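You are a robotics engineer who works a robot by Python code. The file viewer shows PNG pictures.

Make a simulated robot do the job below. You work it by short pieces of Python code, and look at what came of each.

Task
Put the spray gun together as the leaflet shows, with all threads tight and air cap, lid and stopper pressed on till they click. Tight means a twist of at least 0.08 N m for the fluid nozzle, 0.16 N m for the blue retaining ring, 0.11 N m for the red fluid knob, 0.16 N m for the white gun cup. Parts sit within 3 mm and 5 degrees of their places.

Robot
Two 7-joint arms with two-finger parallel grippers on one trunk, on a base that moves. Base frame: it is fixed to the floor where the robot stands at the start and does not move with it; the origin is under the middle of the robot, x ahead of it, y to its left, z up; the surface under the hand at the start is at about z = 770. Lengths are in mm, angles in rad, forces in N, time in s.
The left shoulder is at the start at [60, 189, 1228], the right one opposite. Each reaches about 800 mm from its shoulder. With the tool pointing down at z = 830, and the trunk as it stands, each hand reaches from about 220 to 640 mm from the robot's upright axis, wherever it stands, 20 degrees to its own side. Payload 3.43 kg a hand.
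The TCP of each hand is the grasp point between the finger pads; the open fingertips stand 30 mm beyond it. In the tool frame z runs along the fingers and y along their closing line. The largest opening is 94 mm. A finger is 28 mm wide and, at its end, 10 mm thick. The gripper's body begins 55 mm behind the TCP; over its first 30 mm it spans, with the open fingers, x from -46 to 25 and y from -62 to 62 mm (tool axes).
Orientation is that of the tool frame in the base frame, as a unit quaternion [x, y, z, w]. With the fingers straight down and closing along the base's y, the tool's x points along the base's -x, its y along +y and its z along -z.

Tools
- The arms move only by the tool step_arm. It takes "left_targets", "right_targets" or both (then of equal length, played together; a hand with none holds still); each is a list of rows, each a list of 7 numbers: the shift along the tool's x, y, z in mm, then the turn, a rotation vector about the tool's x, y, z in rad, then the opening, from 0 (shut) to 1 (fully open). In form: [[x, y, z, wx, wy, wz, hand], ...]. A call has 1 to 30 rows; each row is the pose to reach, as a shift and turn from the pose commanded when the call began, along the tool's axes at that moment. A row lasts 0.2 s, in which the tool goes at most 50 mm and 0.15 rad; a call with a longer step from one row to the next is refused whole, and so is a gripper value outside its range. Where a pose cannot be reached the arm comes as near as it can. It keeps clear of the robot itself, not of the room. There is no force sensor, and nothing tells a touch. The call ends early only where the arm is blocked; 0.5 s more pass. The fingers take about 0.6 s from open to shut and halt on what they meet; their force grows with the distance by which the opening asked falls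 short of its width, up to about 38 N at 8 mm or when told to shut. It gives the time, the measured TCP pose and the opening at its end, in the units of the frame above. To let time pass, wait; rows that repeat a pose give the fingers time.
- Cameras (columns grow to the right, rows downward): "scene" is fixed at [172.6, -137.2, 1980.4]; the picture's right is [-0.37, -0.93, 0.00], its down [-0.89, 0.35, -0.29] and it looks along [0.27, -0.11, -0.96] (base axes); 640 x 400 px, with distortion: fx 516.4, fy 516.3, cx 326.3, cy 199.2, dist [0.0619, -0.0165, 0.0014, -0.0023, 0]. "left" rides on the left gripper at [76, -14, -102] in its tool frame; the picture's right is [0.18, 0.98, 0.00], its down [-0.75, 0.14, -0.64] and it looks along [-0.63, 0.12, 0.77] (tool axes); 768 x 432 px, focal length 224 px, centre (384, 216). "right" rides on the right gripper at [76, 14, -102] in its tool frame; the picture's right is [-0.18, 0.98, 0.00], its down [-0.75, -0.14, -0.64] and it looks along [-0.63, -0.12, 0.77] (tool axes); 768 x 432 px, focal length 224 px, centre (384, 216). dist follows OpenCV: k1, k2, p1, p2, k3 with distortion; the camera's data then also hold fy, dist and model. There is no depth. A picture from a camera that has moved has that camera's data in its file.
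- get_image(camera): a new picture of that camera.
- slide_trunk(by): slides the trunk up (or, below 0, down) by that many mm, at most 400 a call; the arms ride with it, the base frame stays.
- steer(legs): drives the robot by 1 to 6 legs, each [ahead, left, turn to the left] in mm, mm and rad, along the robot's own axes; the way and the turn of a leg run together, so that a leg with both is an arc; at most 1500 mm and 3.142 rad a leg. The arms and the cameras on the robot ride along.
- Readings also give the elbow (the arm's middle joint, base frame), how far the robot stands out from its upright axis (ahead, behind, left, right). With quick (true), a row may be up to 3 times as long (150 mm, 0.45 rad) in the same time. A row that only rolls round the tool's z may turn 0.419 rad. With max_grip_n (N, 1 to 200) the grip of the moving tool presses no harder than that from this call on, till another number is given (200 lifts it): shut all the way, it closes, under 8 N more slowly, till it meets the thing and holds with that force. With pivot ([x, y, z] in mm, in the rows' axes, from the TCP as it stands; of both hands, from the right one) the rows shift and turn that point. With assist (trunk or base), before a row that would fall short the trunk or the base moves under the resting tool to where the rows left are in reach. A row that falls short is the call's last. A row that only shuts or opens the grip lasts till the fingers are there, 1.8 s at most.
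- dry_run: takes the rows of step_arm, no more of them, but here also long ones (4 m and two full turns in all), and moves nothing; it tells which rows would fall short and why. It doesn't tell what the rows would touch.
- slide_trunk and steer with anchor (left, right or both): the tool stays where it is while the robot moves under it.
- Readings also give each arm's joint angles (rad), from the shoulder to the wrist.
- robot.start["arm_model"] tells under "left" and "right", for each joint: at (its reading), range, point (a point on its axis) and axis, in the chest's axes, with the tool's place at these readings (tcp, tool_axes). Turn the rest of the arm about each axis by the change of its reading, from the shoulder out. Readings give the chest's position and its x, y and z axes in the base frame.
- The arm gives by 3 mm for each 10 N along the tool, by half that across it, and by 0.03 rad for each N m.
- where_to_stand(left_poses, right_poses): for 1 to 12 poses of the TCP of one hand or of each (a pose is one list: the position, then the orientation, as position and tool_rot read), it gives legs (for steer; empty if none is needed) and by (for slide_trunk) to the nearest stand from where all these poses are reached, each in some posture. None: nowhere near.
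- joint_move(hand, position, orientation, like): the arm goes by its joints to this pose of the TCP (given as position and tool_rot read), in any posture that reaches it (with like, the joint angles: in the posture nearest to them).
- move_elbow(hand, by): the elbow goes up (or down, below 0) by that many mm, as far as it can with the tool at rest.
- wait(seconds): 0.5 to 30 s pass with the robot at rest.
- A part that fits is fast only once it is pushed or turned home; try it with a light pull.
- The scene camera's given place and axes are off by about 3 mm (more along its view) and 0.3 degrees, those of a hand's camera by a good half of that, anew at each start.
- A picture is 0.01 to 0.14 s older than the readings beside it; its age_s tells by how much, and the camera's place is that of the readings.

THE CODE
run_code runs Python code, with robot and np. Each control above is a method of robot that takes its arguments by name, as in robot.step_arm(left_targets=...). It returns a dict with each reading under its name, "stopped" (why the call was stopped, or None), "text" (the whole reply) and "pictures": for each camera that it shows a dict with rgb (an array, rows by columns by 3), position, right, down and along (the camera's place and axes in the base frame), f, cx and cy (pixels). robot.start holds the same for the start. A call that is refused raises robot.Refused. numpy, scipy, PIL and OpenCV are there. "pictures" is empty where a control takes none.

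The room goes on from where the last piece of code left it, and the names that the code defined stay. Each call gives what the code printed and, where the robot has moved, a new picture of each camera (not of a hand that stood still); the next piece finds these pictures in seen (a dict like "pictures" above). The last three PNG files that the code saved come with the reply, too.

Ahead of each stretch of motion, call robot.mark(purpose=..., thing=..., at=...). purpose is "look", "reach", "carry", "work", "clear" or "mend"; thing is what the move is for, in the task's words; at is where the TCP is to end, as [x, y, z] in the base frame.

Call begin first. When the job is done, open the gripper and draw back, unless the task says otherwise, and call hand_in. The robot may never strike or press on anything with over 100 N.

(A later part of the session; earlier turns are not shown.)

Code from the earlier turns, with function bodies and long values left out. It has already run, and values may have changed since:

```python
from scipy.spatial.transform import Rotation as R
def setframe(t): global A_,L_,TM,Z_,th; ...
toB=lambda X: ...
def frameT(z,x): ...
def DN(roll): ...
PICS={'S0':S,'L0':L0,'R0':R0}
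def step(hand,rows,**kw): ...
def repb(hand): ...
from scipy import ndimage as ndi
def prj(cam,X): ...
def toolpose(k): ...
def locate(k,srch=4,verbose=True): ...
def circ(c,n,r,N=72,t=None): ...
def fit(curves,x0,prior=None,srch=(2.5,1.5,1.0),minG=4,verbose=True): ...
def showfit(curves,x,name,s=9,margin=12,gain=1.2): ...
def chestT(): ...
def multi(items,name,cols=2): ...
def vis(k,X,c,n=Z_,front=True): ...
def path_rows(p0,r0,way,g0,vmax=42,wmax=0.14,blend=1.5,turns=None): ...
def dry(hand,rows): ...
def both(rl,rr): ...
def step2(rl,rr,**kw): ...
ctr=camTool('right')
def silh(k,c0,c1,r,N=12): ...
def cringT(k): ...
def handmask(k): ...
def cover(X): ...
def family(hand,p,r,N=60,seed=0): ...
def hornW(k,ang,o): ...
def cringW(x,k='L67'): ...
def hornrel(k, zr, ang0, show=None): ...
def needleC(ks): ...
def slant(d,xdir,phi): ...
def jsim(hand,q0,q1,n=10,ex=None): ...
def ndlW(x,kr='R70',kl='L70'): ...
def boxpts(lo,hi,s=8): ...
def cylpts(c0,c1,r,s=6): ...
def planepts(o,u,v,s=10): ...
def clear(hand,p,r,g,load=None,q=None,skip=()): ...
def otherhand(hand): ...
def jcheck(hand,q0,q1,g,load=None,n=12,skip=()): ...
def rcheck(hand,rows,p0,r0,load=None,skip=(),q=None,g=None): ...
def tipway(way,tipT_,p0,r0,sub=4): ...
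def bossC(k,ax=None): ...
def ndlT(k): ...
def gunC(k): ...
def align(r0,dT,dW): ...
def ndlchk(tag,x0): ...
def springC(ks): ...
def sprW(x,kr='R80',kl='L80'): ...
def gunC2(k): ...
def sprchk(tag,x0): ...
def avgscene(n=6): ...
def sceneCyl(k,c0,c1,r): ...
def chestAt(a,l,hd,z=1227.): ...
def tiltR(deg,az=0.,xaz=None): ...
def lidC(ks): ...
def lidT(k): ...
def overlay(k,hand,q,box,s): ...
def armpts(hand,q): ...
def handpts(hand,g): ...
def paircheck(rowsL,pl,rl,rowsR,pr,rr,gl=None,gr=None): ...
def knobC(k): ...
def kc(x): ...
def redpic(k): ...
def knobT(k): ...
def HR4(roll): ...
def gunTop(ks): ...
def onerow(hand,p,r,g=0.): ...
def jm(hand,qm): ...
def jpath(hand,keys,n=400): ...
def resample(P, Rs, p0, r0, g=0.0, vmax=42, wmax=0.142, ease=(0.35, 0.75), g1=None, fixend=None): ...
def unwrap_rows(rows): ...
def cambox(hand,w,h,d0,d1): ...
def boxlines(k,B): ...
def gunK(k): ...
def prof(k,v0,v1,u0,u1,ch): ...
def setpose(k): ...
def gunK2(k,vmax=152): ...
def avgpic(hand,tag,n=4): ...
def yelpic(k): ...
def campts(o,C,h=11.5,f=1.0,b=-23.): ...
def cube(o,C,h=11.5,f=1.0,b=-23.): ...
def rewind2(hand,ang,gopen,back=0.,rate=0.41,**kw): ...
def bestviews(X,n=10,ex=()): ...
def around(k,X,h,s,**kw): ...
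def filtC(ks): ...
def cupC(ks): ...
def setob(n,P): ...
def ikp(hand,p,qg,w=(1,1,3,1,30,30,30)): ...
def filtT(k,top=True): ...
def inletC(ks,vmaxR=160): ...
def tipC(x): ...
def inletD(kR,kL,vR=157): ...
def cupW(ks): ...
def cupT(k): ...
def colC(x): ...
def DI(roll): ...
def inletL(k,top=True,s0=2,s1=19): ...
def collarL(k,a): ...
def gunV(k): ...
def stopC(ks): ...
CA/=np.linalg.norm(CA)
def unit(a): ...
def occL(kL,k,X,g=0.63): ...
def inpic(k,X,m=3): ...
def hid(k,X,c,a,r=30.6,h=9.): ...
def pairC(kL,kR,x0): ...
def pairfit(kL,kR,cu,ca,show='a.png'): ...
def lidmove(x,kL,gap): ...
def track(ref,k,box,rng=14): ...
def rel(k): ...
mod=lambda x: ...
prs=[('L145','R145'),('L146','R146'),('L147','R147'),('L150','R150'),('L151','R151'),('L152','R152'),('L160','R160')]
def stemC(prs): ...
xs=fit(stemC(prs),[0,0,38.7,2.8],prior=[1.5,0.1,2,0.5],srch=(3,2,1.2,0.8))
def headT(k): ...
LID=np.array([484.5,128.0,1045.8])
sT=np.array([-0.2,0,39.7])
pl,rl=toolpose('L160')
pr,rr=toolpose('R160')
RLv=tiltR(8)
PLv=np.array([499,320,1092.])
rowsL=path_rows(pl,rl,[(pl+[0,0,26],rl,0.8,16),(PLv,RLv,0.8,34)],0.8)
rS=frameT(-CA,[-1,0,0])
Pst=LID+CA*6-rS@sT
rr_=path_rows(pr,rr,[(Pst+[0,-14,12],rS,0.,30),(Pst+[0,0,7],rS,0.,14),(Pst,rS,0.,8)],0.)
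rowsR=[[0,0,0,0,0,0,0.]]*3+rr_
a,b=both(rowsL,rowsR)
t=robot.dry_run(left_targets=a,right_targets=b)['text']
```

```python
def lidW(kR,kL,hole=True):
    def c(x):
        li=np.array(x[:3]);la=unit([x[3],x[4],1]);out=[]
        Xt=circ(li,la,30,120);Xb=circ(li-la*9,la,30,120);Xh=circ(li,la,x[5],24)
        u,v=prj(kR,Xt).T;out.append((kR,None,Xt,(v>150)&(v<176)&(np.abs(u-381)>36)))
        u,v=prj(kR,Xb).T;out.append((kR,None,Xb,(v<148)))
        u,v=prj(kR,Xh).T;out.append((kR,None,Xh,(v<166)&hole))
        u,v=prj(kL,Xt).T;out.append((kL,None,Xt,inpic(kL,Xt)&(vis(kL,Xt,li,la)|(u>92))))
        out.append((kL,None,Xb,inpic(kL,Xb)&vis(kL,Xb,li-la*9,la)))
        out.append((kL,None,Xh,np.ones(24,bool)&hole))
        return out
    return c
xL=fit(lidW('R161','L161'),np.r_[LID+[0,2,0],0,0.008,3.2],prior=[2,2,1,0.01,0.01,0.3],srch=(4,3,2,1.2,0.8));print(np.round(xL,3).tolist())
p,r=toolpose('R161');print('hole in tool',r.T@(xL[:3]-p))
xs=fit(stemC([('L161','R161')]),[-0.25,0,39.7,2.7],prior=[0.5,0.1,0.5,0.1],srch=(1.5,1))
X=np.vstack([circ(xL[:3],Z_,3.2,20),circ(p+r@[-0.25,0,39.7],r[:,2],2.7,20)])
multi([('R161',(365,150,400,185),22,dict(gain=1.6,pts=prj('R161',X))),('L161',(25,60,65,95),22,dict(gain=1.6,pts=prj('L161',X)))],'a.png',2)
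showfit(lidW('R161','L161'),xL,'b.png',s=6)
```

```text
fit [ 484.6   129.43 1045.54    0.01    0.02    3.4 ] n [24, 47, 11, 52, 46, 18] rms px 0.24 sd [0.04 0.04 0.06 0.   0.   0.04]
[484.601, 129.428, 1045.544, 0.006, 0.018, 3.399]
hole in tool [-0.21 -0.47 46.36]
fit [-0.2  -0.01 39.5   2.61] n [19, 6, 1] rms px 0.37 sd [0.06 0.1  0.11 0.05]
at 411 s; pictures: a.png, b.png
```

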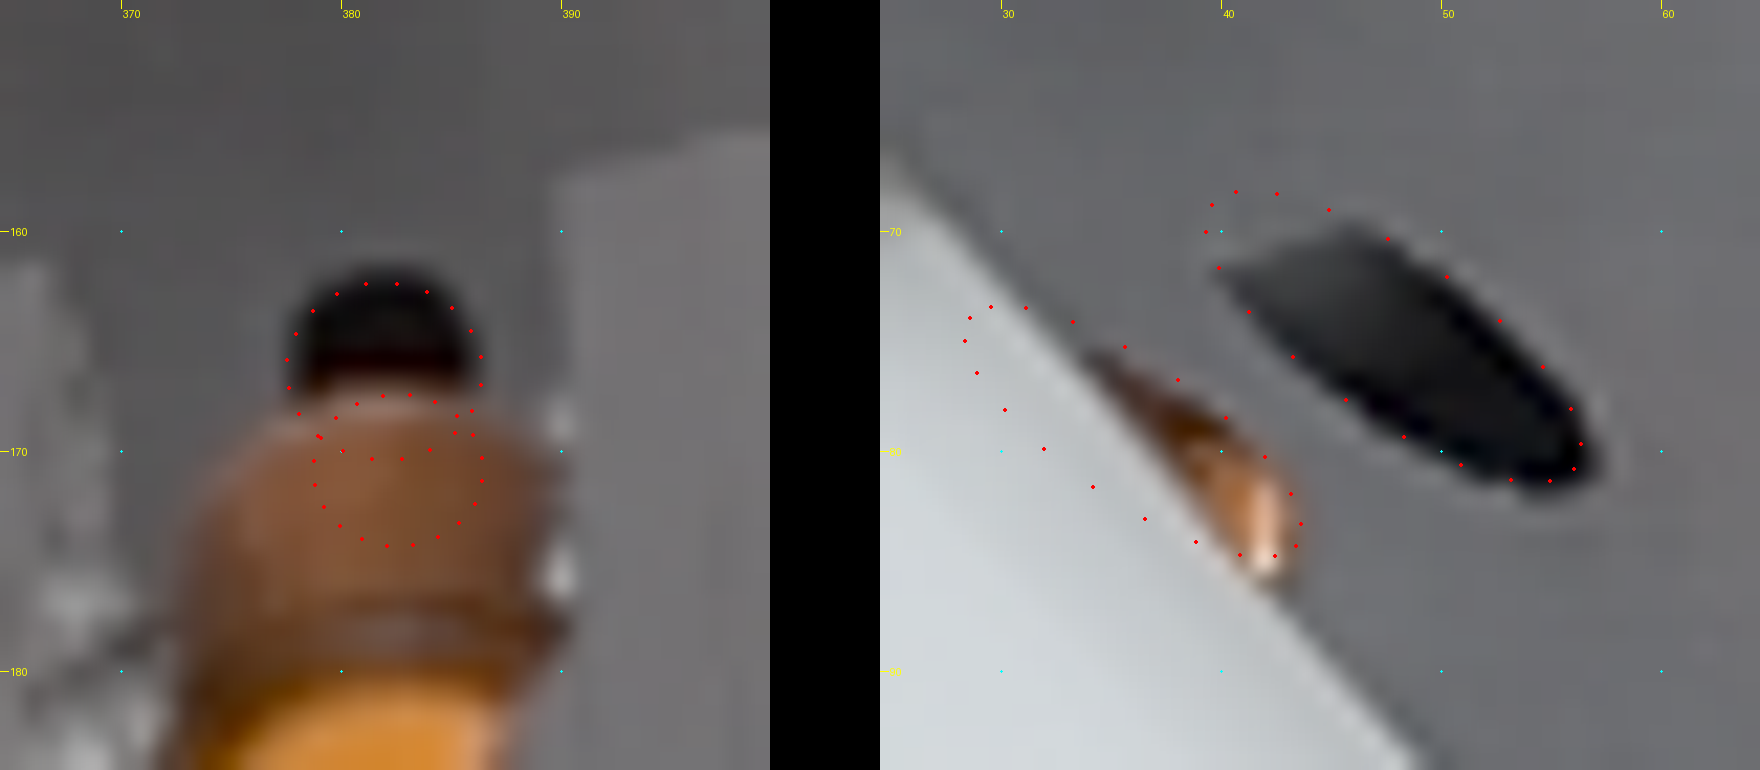

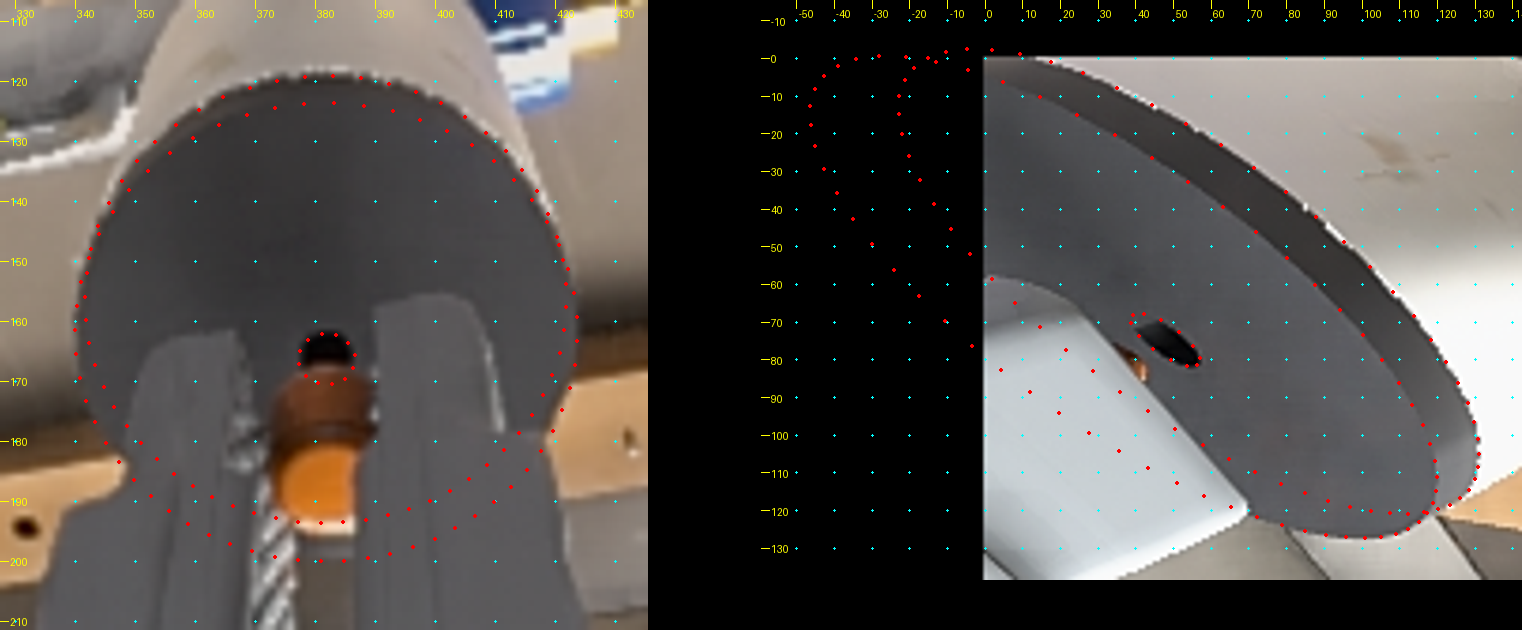

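```python
step('right',[[0,-0.4,3,0,0,0,0],[0,-0.45,5.5,0,0,0,0]])
repb('right')
def stopcheck(tag,x0,hole=False):
    k=avgpic('right',tag);locate(k,verbose=False)
    k2=avgpic('left',tag);locate(k2,verbose=False)
    x=fit(lidW(k,k2,hole),x0,prior=[2,2,1,0.005,0.005,0.01],srch=(3,2,1.2,0.8),verbose=False)
    p,r=toolpose(k);print(tag,'tool',p,'lid',x[:3],'hole in tool',r.T@(x[:3]-p))
    return x
xL=stopcheck('162',xL)
multi([('R162',(360,150,405,200),16,dict(gain=1.6)),('L162',(20,55,70,105),16,dict(gain=1.6))],'a.png',2)
```

```text
right T [ 483.94  129.13 1086.92] rd [ 485.08  131.29 1087.  ] z [-0.0026, -0.0083, -1.0] x [-1.0, -0.0078, 0.0027] w 12.7 q [-0.543, 0.187, 0.469, 1.901, -0.01, 0.59, 0.543] t 412.0
162 tool [ 484.87  129.86 1086.56] lid [ 484.43  129.96 1046.06] hole in tool [ 0.37  0.45 40.5 ]
at 412 s; pictures: scene, right, a.png
```

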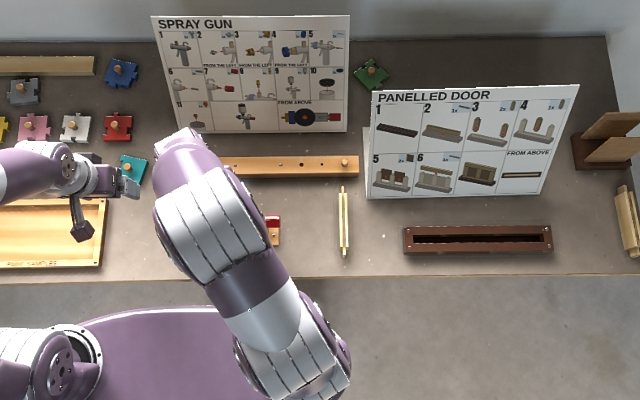

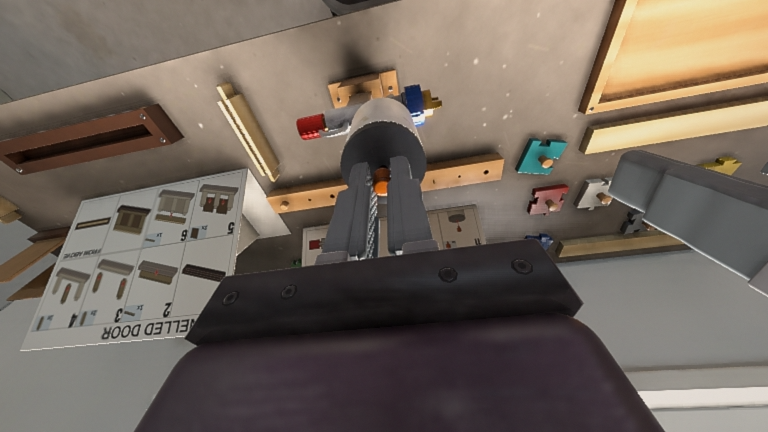

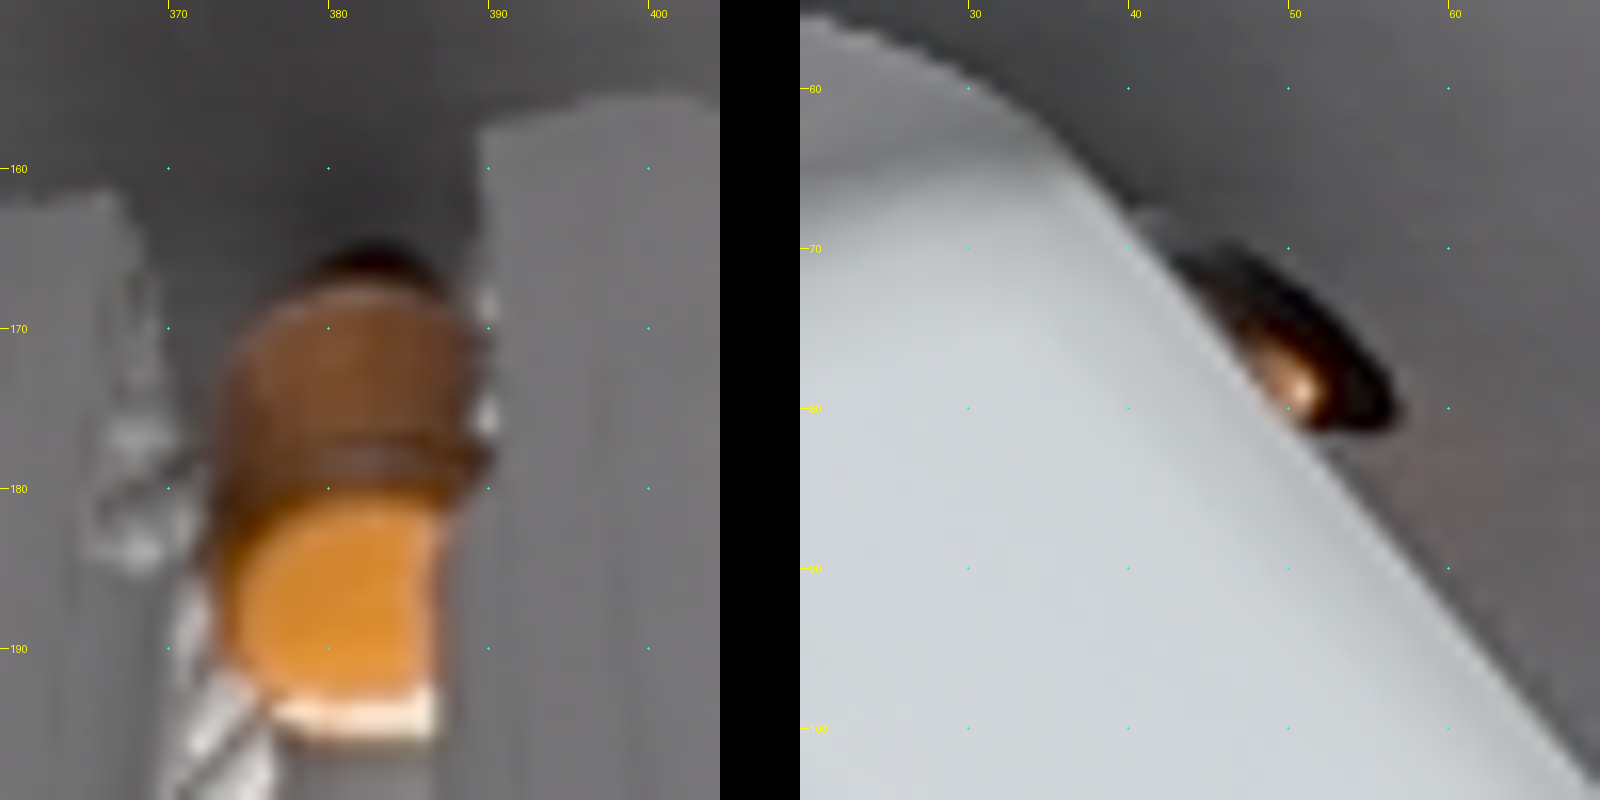

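```python
zc=toolpose('R162')[0][2]
step('right',[[0.4,0.3,1.2,0,0,0,0],[0.45,0.35,3,0,0,0,0],[0.45,0.35,4.5,0,0,0,0]]);zc-=4.5
repb('right')
xL=stopcheck('163',xL);print('lag',toolpose('R163')[0][2]-zc)
multi([('R163',(360,150,405,200),16,dict(gain=1.6)),('L163',(20,55,70,105),16,dict(gain=1.6))],'a.png',2)
```

```text
right T [ 482.15  129.3  1081.87] rd [ 483.26  130.16 1081.5 ] z [-0.0018, -0.0081, -1.0] x [-1.0, -0.0079, 0.0019] w 12.7 q [-0.545, 0.192, 0.476, 1.902, -0.012, 0.576, 0.545] t 412.8
163 tool [ 483.26  129.77 1082.07] lid [ 483.98  129.82 1045.89] hole in tool [-0.75  0.34 36.18]
lag 0.009415737259359958
at 413 s; pictures: scene, right, a.png
```

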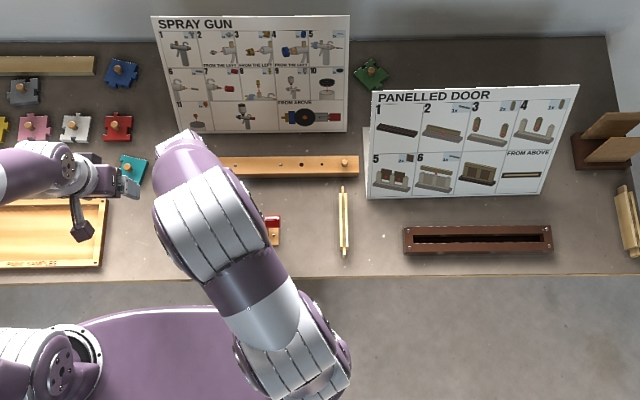

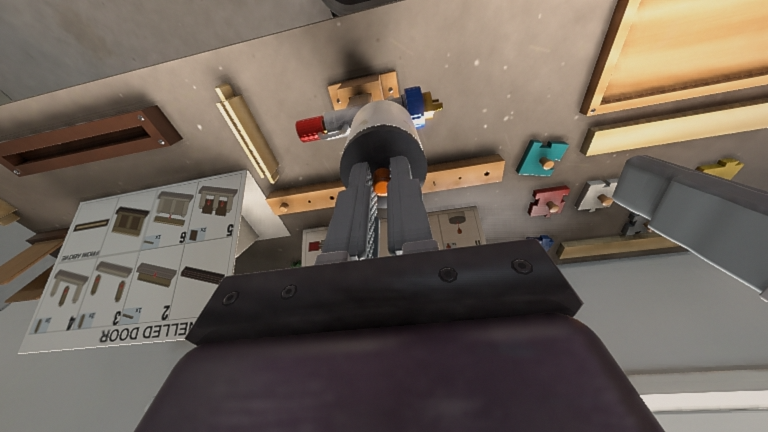

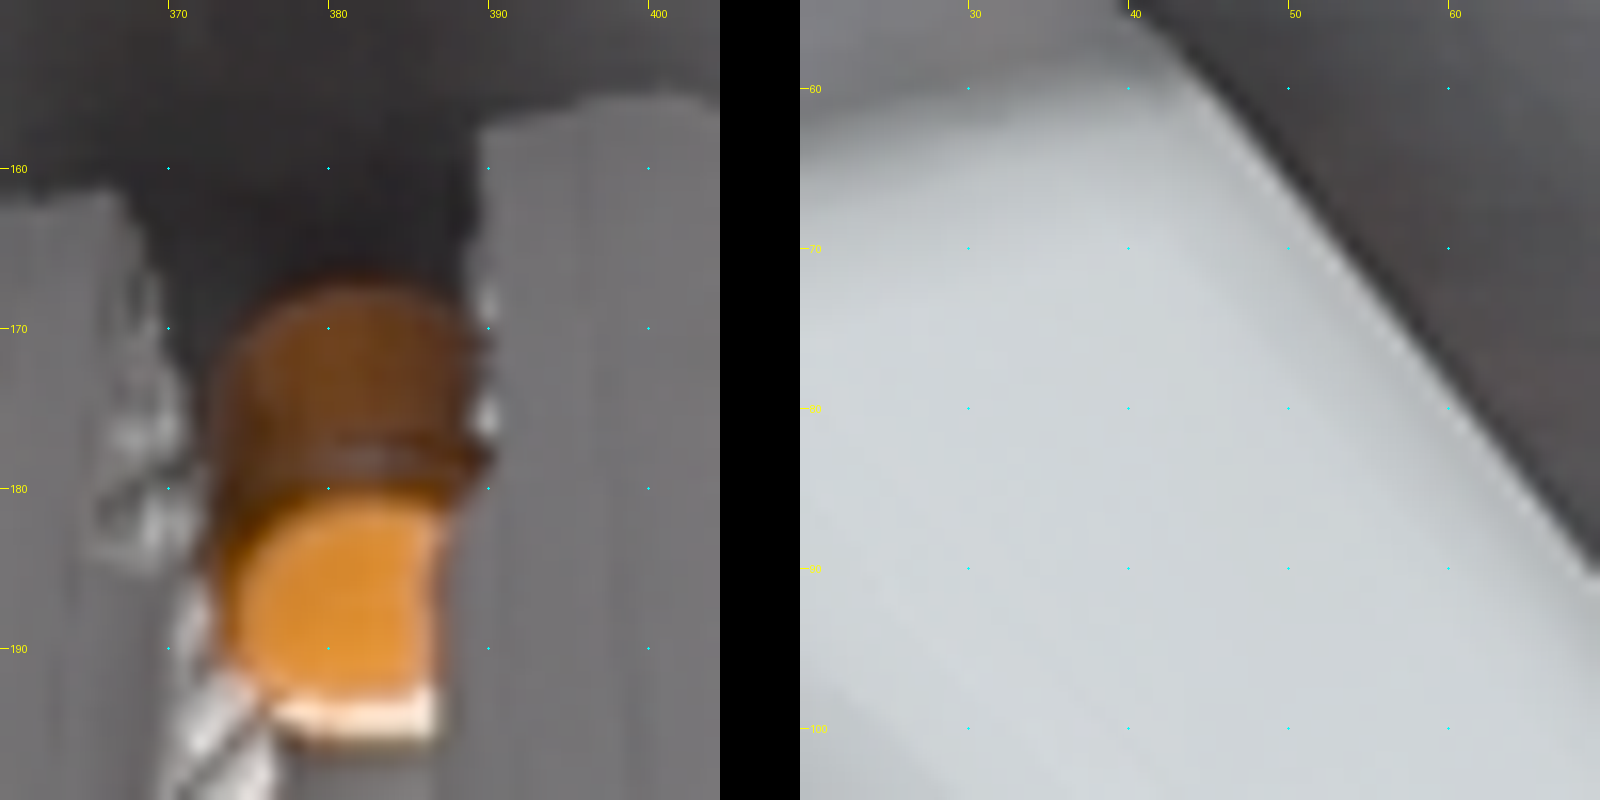

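```python
def edgepos(k,p0,p1,n=9,side=(0,0)):
    """place (px along p0->p1) of the strongest brightness step, averaged over parallel lines"""
    g=PICS[k]['rgb'].astype(float).sum(2);p0=np.array(p0,float);p1=np.array(p1,float);L=np.linalg.norm(p1-p0);t=np.arange(0,L,0.1);d=(p1-p0)/L;s=np.array([-d[1],d[0]]) if side==(0,0) else np.array(side)
    pr=np.mean([ndi.map_coordinates(g,(p0+s*j+t[:,None]*d).T[::-1],order=3) for j in np.arange(n)-(n-1)/2],0)
    gr=np.abs(ndi.gaussian_filter1d(pr,7,order=1));return float(t[gr.argmax()])
def stoprel(tag):
    k='R'+tag;k2='L'+tag
    top=edgepos(k,(382.5,193.5),(382.5,200),3);rim=edgepos(k,(381,112),(381,132),7)
    fing=edgepos(k2,(52,97),(88,70),9);lid=edgepos(k2,(84,74),(104,56),7)
    return 'stopper top v %.2f lid rim v %.2f | left cam: finger %.2f lid %.2f diff %.2f'%(193.5+top,112+rim,fing,lid,fing-lid)
print(stoprel('162'));print(stoprel('163'))
p,r=toolpose('R163')
robot.mark(purpose='work',thing='orange stopper',at=list(map(float,toB(p-CA*4.7))))
n=164
for i,dz in enumerate((2.8,1.5,1.3,1.3,1.5)):
    step('right',[[-0.35 if i==0 else 0,0.1 if i==0 else 0,dz,0,0,0,0]]);zc-=dz
    xL=stopcheck(str(n),xL);print('   lag',round(toolpose('R%d'%n)[0][2]-zc,2),stoprel(str(n)));n+=1
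multi([('R%d'%i,(360,112,405,200),8,dict(gain=1.6,grid=False)) for i in range(164,169)],'a.png',5)
```

```text
stopper top v 195.50 lid rim v 120.80 | left cam: finger 8.90 lid 26.00 diff -17.10
stopper top v 195.50 lid rim v 124.40 | left cam: finger 17.60 lid 25.90 diff -8.30
164 tool [ 482.56  128.8  1078.6 ] lid [ 483.04  128.89 1046.07] hole in tool [-0.5   0.34 32.53]
   lag -0.66 stopper top v 195.50 lid rim v 126.10 | left cam: finger 22.80 lid 25.00 diff -2.20
165 tool [ 482.98  129.1  1077.23] lid [ 483.49  129.15 1045.58] hole in tool [-0.56  0.27 31.65]
   lag -0.53 stopper top v 195.50 lid rim v 127.20 | left cam: finger 26.30 lid 26.00 diff 0.30
166 tool [ 483.01  128.7  1077.05] lid [ 483.55  128.81 1045.64] hole in tool [-0.59  0.31 31.41]
   lag 0.59 stopper top v 195.50 lid rim v 127.30 | left cam: finger 26.00 lid 25.30 diff 0.70
167 tool [ 482.87  129.63 1076.07] lid [ 482.84  129.54 1046.05] hole in tool [ 0.05  0.16 30.02]
   lag 0.91 stopper top v 195.50 lid rim v 126.80 | left cam: finger 28.30 lid 26.10 diff 2.20
168 tool [ 483.12  129.6  1076.01] lid [ 483.15  129.55 1046.02] hole in tool [ 0.02  0.18 29.99]
   lag 2.34 stopper top v 195.50 lid rim v 126.70 | left cam: finger 28.60 lid 26.00 diff 2.60
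at 416 s; pictures: scene, right, a.png
```

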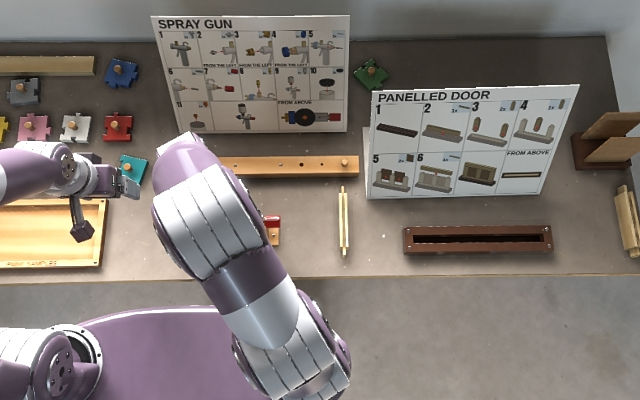

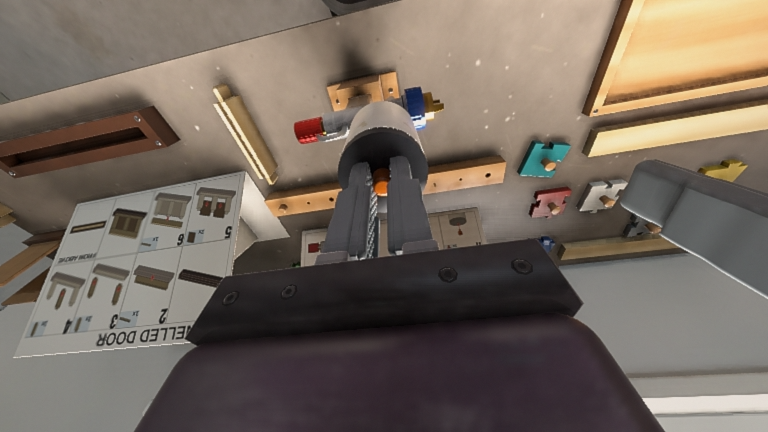

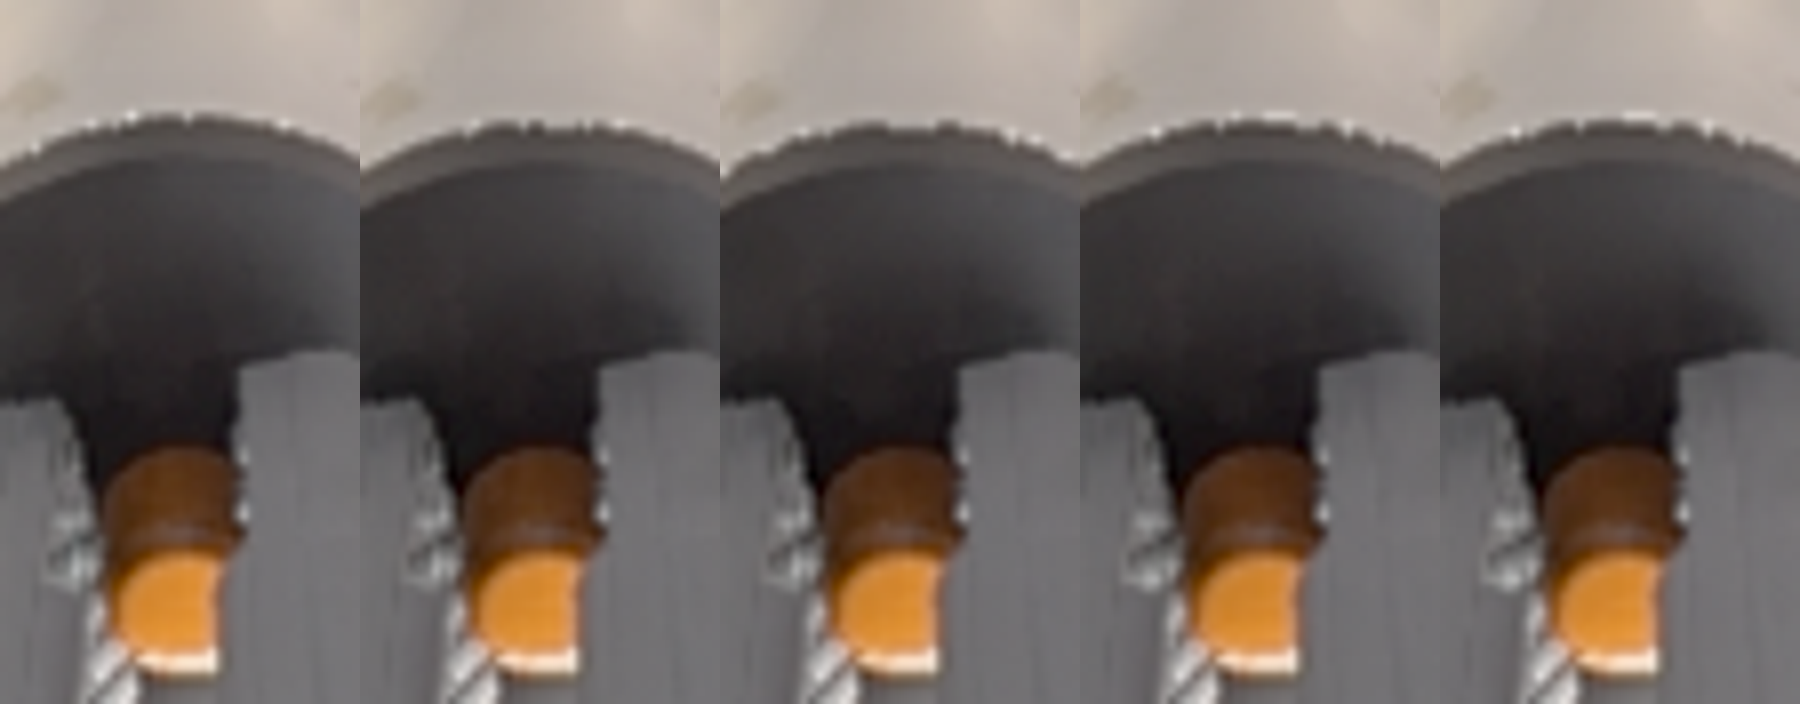

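```python
step('right',[[0,0,1.6,0,0,0,0],[0,0,3.2,0,0,0,0]]);zc-=3.2
xL=stopcheck('169',xL);print('   lag',round(toolpose('R169')[0][2]-zc,2),stoprel('169'))
multi([('R%d'%i,(362,150,402,200),11,dict(gain=2.2,grid=False)) for i in (166,167,168,169)],'a.png',4)
multi([('L%d'%i,(20,30,130,130),4,dict(gain=1.6,grid=False)) for i in (166,167,168,169)],'b.png',4)
```

```text
169 tool [ 482.89  130.14 1075.85] lid [ 482.9   130.05 1045.95] hole in tool [ 0.11  0.13 29.89]
   lag 5.39 stopper top v 195.50 lid rim v 126.90 | left cam: finger 29.40 lid 26.20 diff 3.20
at 416 s; pictures: scene, a.png, b.png
```

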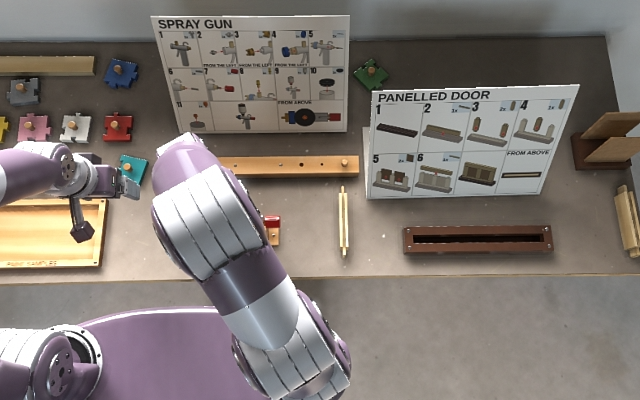

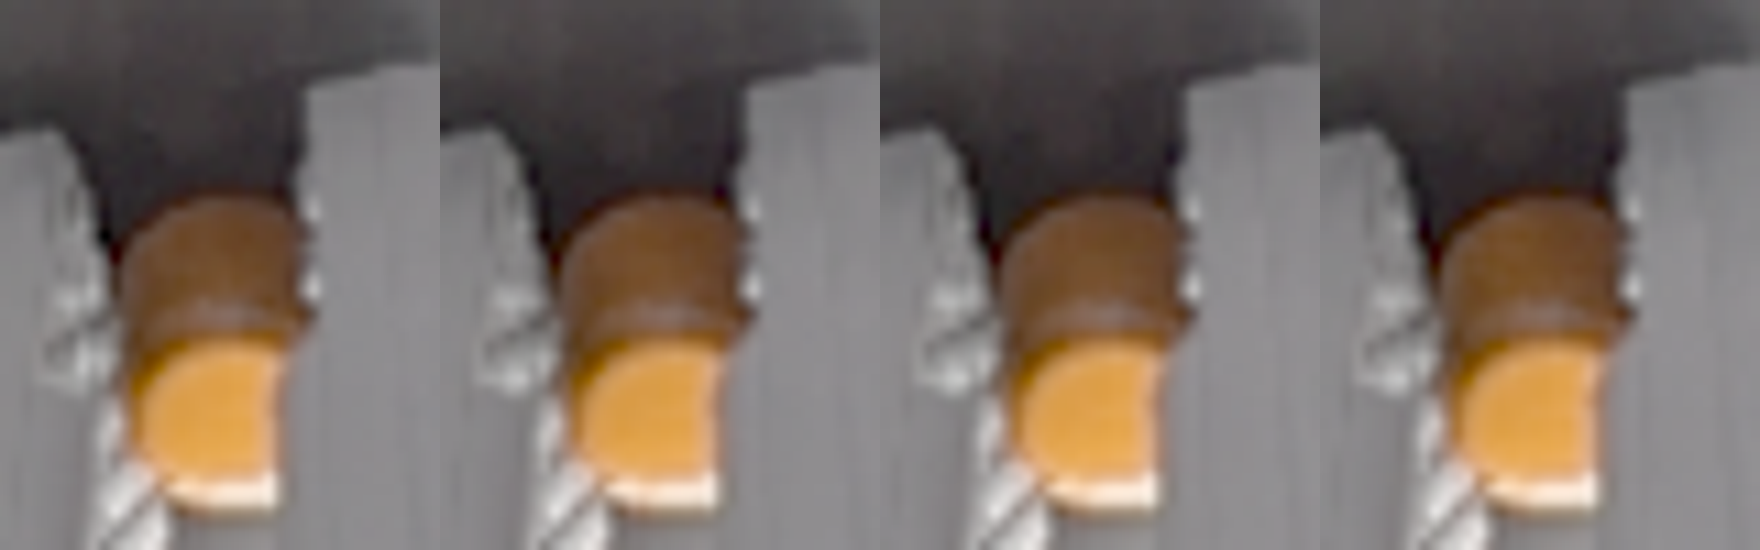

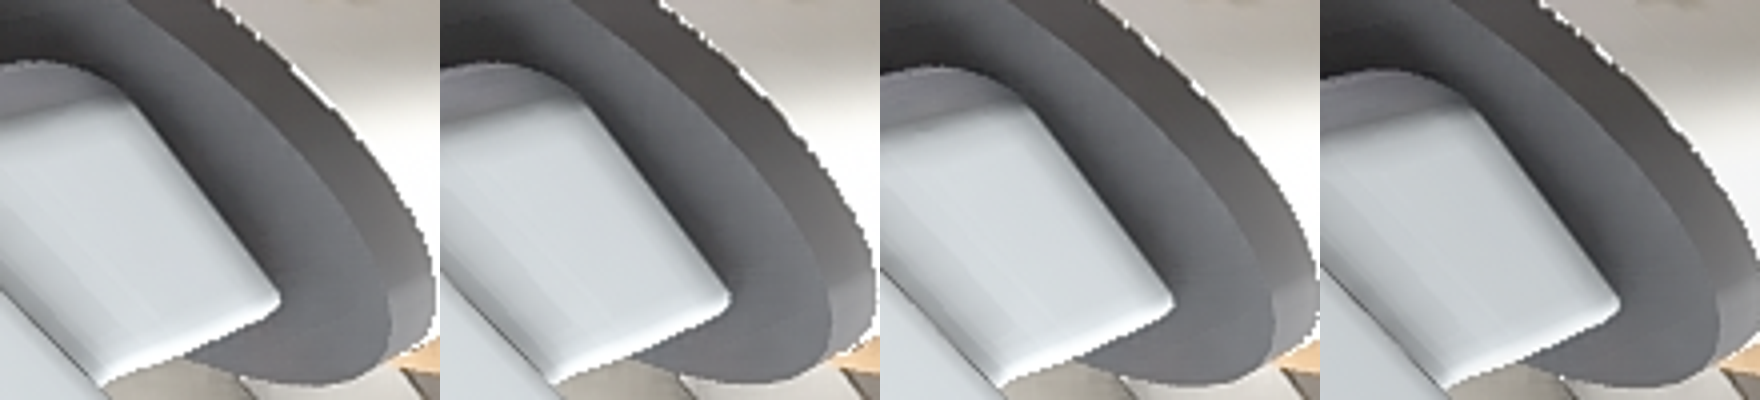

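```python
step('right',[[0,0,-3.5,0,0,0,0],[0,0,-5.6,0,0,0,0]]);zc+=5.6
xL=stopcheck('170',xL);print('   lag',round(toolpose('R170')[0][2]-zc,2),stoprel('170'))
step('right',[[0,0,-1.3,0,0,0,0]]);zc+=1.3
xL=stopcheck('171',xL);print('   lag',round(toolpose('R171')[0][2]-zc,2),stoprel('171'))
```

```text
170 tool [ 482.04  130.   1076.01] lid [ 482.05  129.81 1045.71] hole in tool [ 0.02  0.09 30.31]
   lag -0.05 stopper top v 195.50 lid rim v 126.90 | left cam: finger 30.20 lid 14.40 diff 15.80
171 tool [ 483.06  129.79 1076.12] lid [ 482.94  129.6  1045.88] hole in tool [ 0.1   0.09 30.24]
   lag -1.24 stopper top v 195.50 lid rim v 126.90 | left cam: finger 29.60 lid 26.20 diff 3.40
at 418 s; pictures: scene
```

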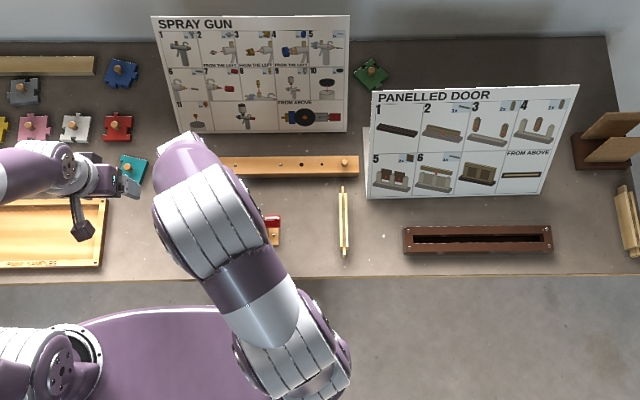

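```python
p0,r0=toolpose('R171')
PE=np.array([478,-30,1135.])
robot.mark(purpose='clear',thing='orange stopper',at=list(map(float,toB(PE))))
step('right',[[0,0,0.6,0,0,0,0],[0,0,0.6,0,0,0,0.3]])
rows=path_rows(p0,r0,[(p0+[0,0,34],r0,0.4,20),(PE,DN(0),0.9,36)],0.3)
print([clear('right',p0+r0@w[:3],r0@R.from_rotvec(w[3:6]).as_matrix(),w[6])[:1] for w in rows])
step('right',rows)
repb('right');repb('left')
k=avgpic('right','172');locate(k)
k2=avgpic('left','172');locate(k2)
PICS['S172']=avgscene(6)
multi([('L172',(0,0,290,150),6,dict(gain=1.2,grid=False)),('R172',(410,10,700,160),6,dict(gain=1.2,grid=False))],'a.png',1)
multi([('S172',(0,0,640,400),2.6,dict(grid=False))],'b.png',1)
```

```text
[[(7, 'cup')], [(24, 'cup')], [(37, 'cup')], [(43, 'cup')], [(49, 'cup')], [(67, 'cup')], [(88, 'cup')], [(96, 'cup')]]
right T [ 476.03  -33.79 1134.8 ] rd [ 476.76  -31.92 1135.  ] z [-0.0025, 0.0004, -1.0] x [-1.0, 0.003, 0.0025] w 84.4 q [-0.03, -0.054, 0.436, 2.089, 0.003, 0.674, 0.028] t 420.7
left T [ 501.45  318.83 1090.14] rd [ 498.89  319.39 1088.8 ] z [0.1398, -0.0113, -0.9901] x [-0.9902, 0.0016, -0.1398] w 74.9 q [-0.056, -0.077, 0.665, 2.025, 0.003, 0.387, 0.056] t 420.7
R172 n 16 ok 15 med 0.09 cor [ 0.6   1.67 -0.17] [ 1.75 -0.93 -0.53] tool [ 476.72  -31.98 1134.68] [-0.0016, 0.0022, -1.0]
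L172 n 21 ok 20 med 0.1 cor [-1.21  0.59 -0.3 ] [ 1.09 -0.24  1.38] tool [ 500.24  319.64 1089.88] [0.14, -0.01, -0.9901]
at 421 s; pictures: scene, right, a.png, b.png
```

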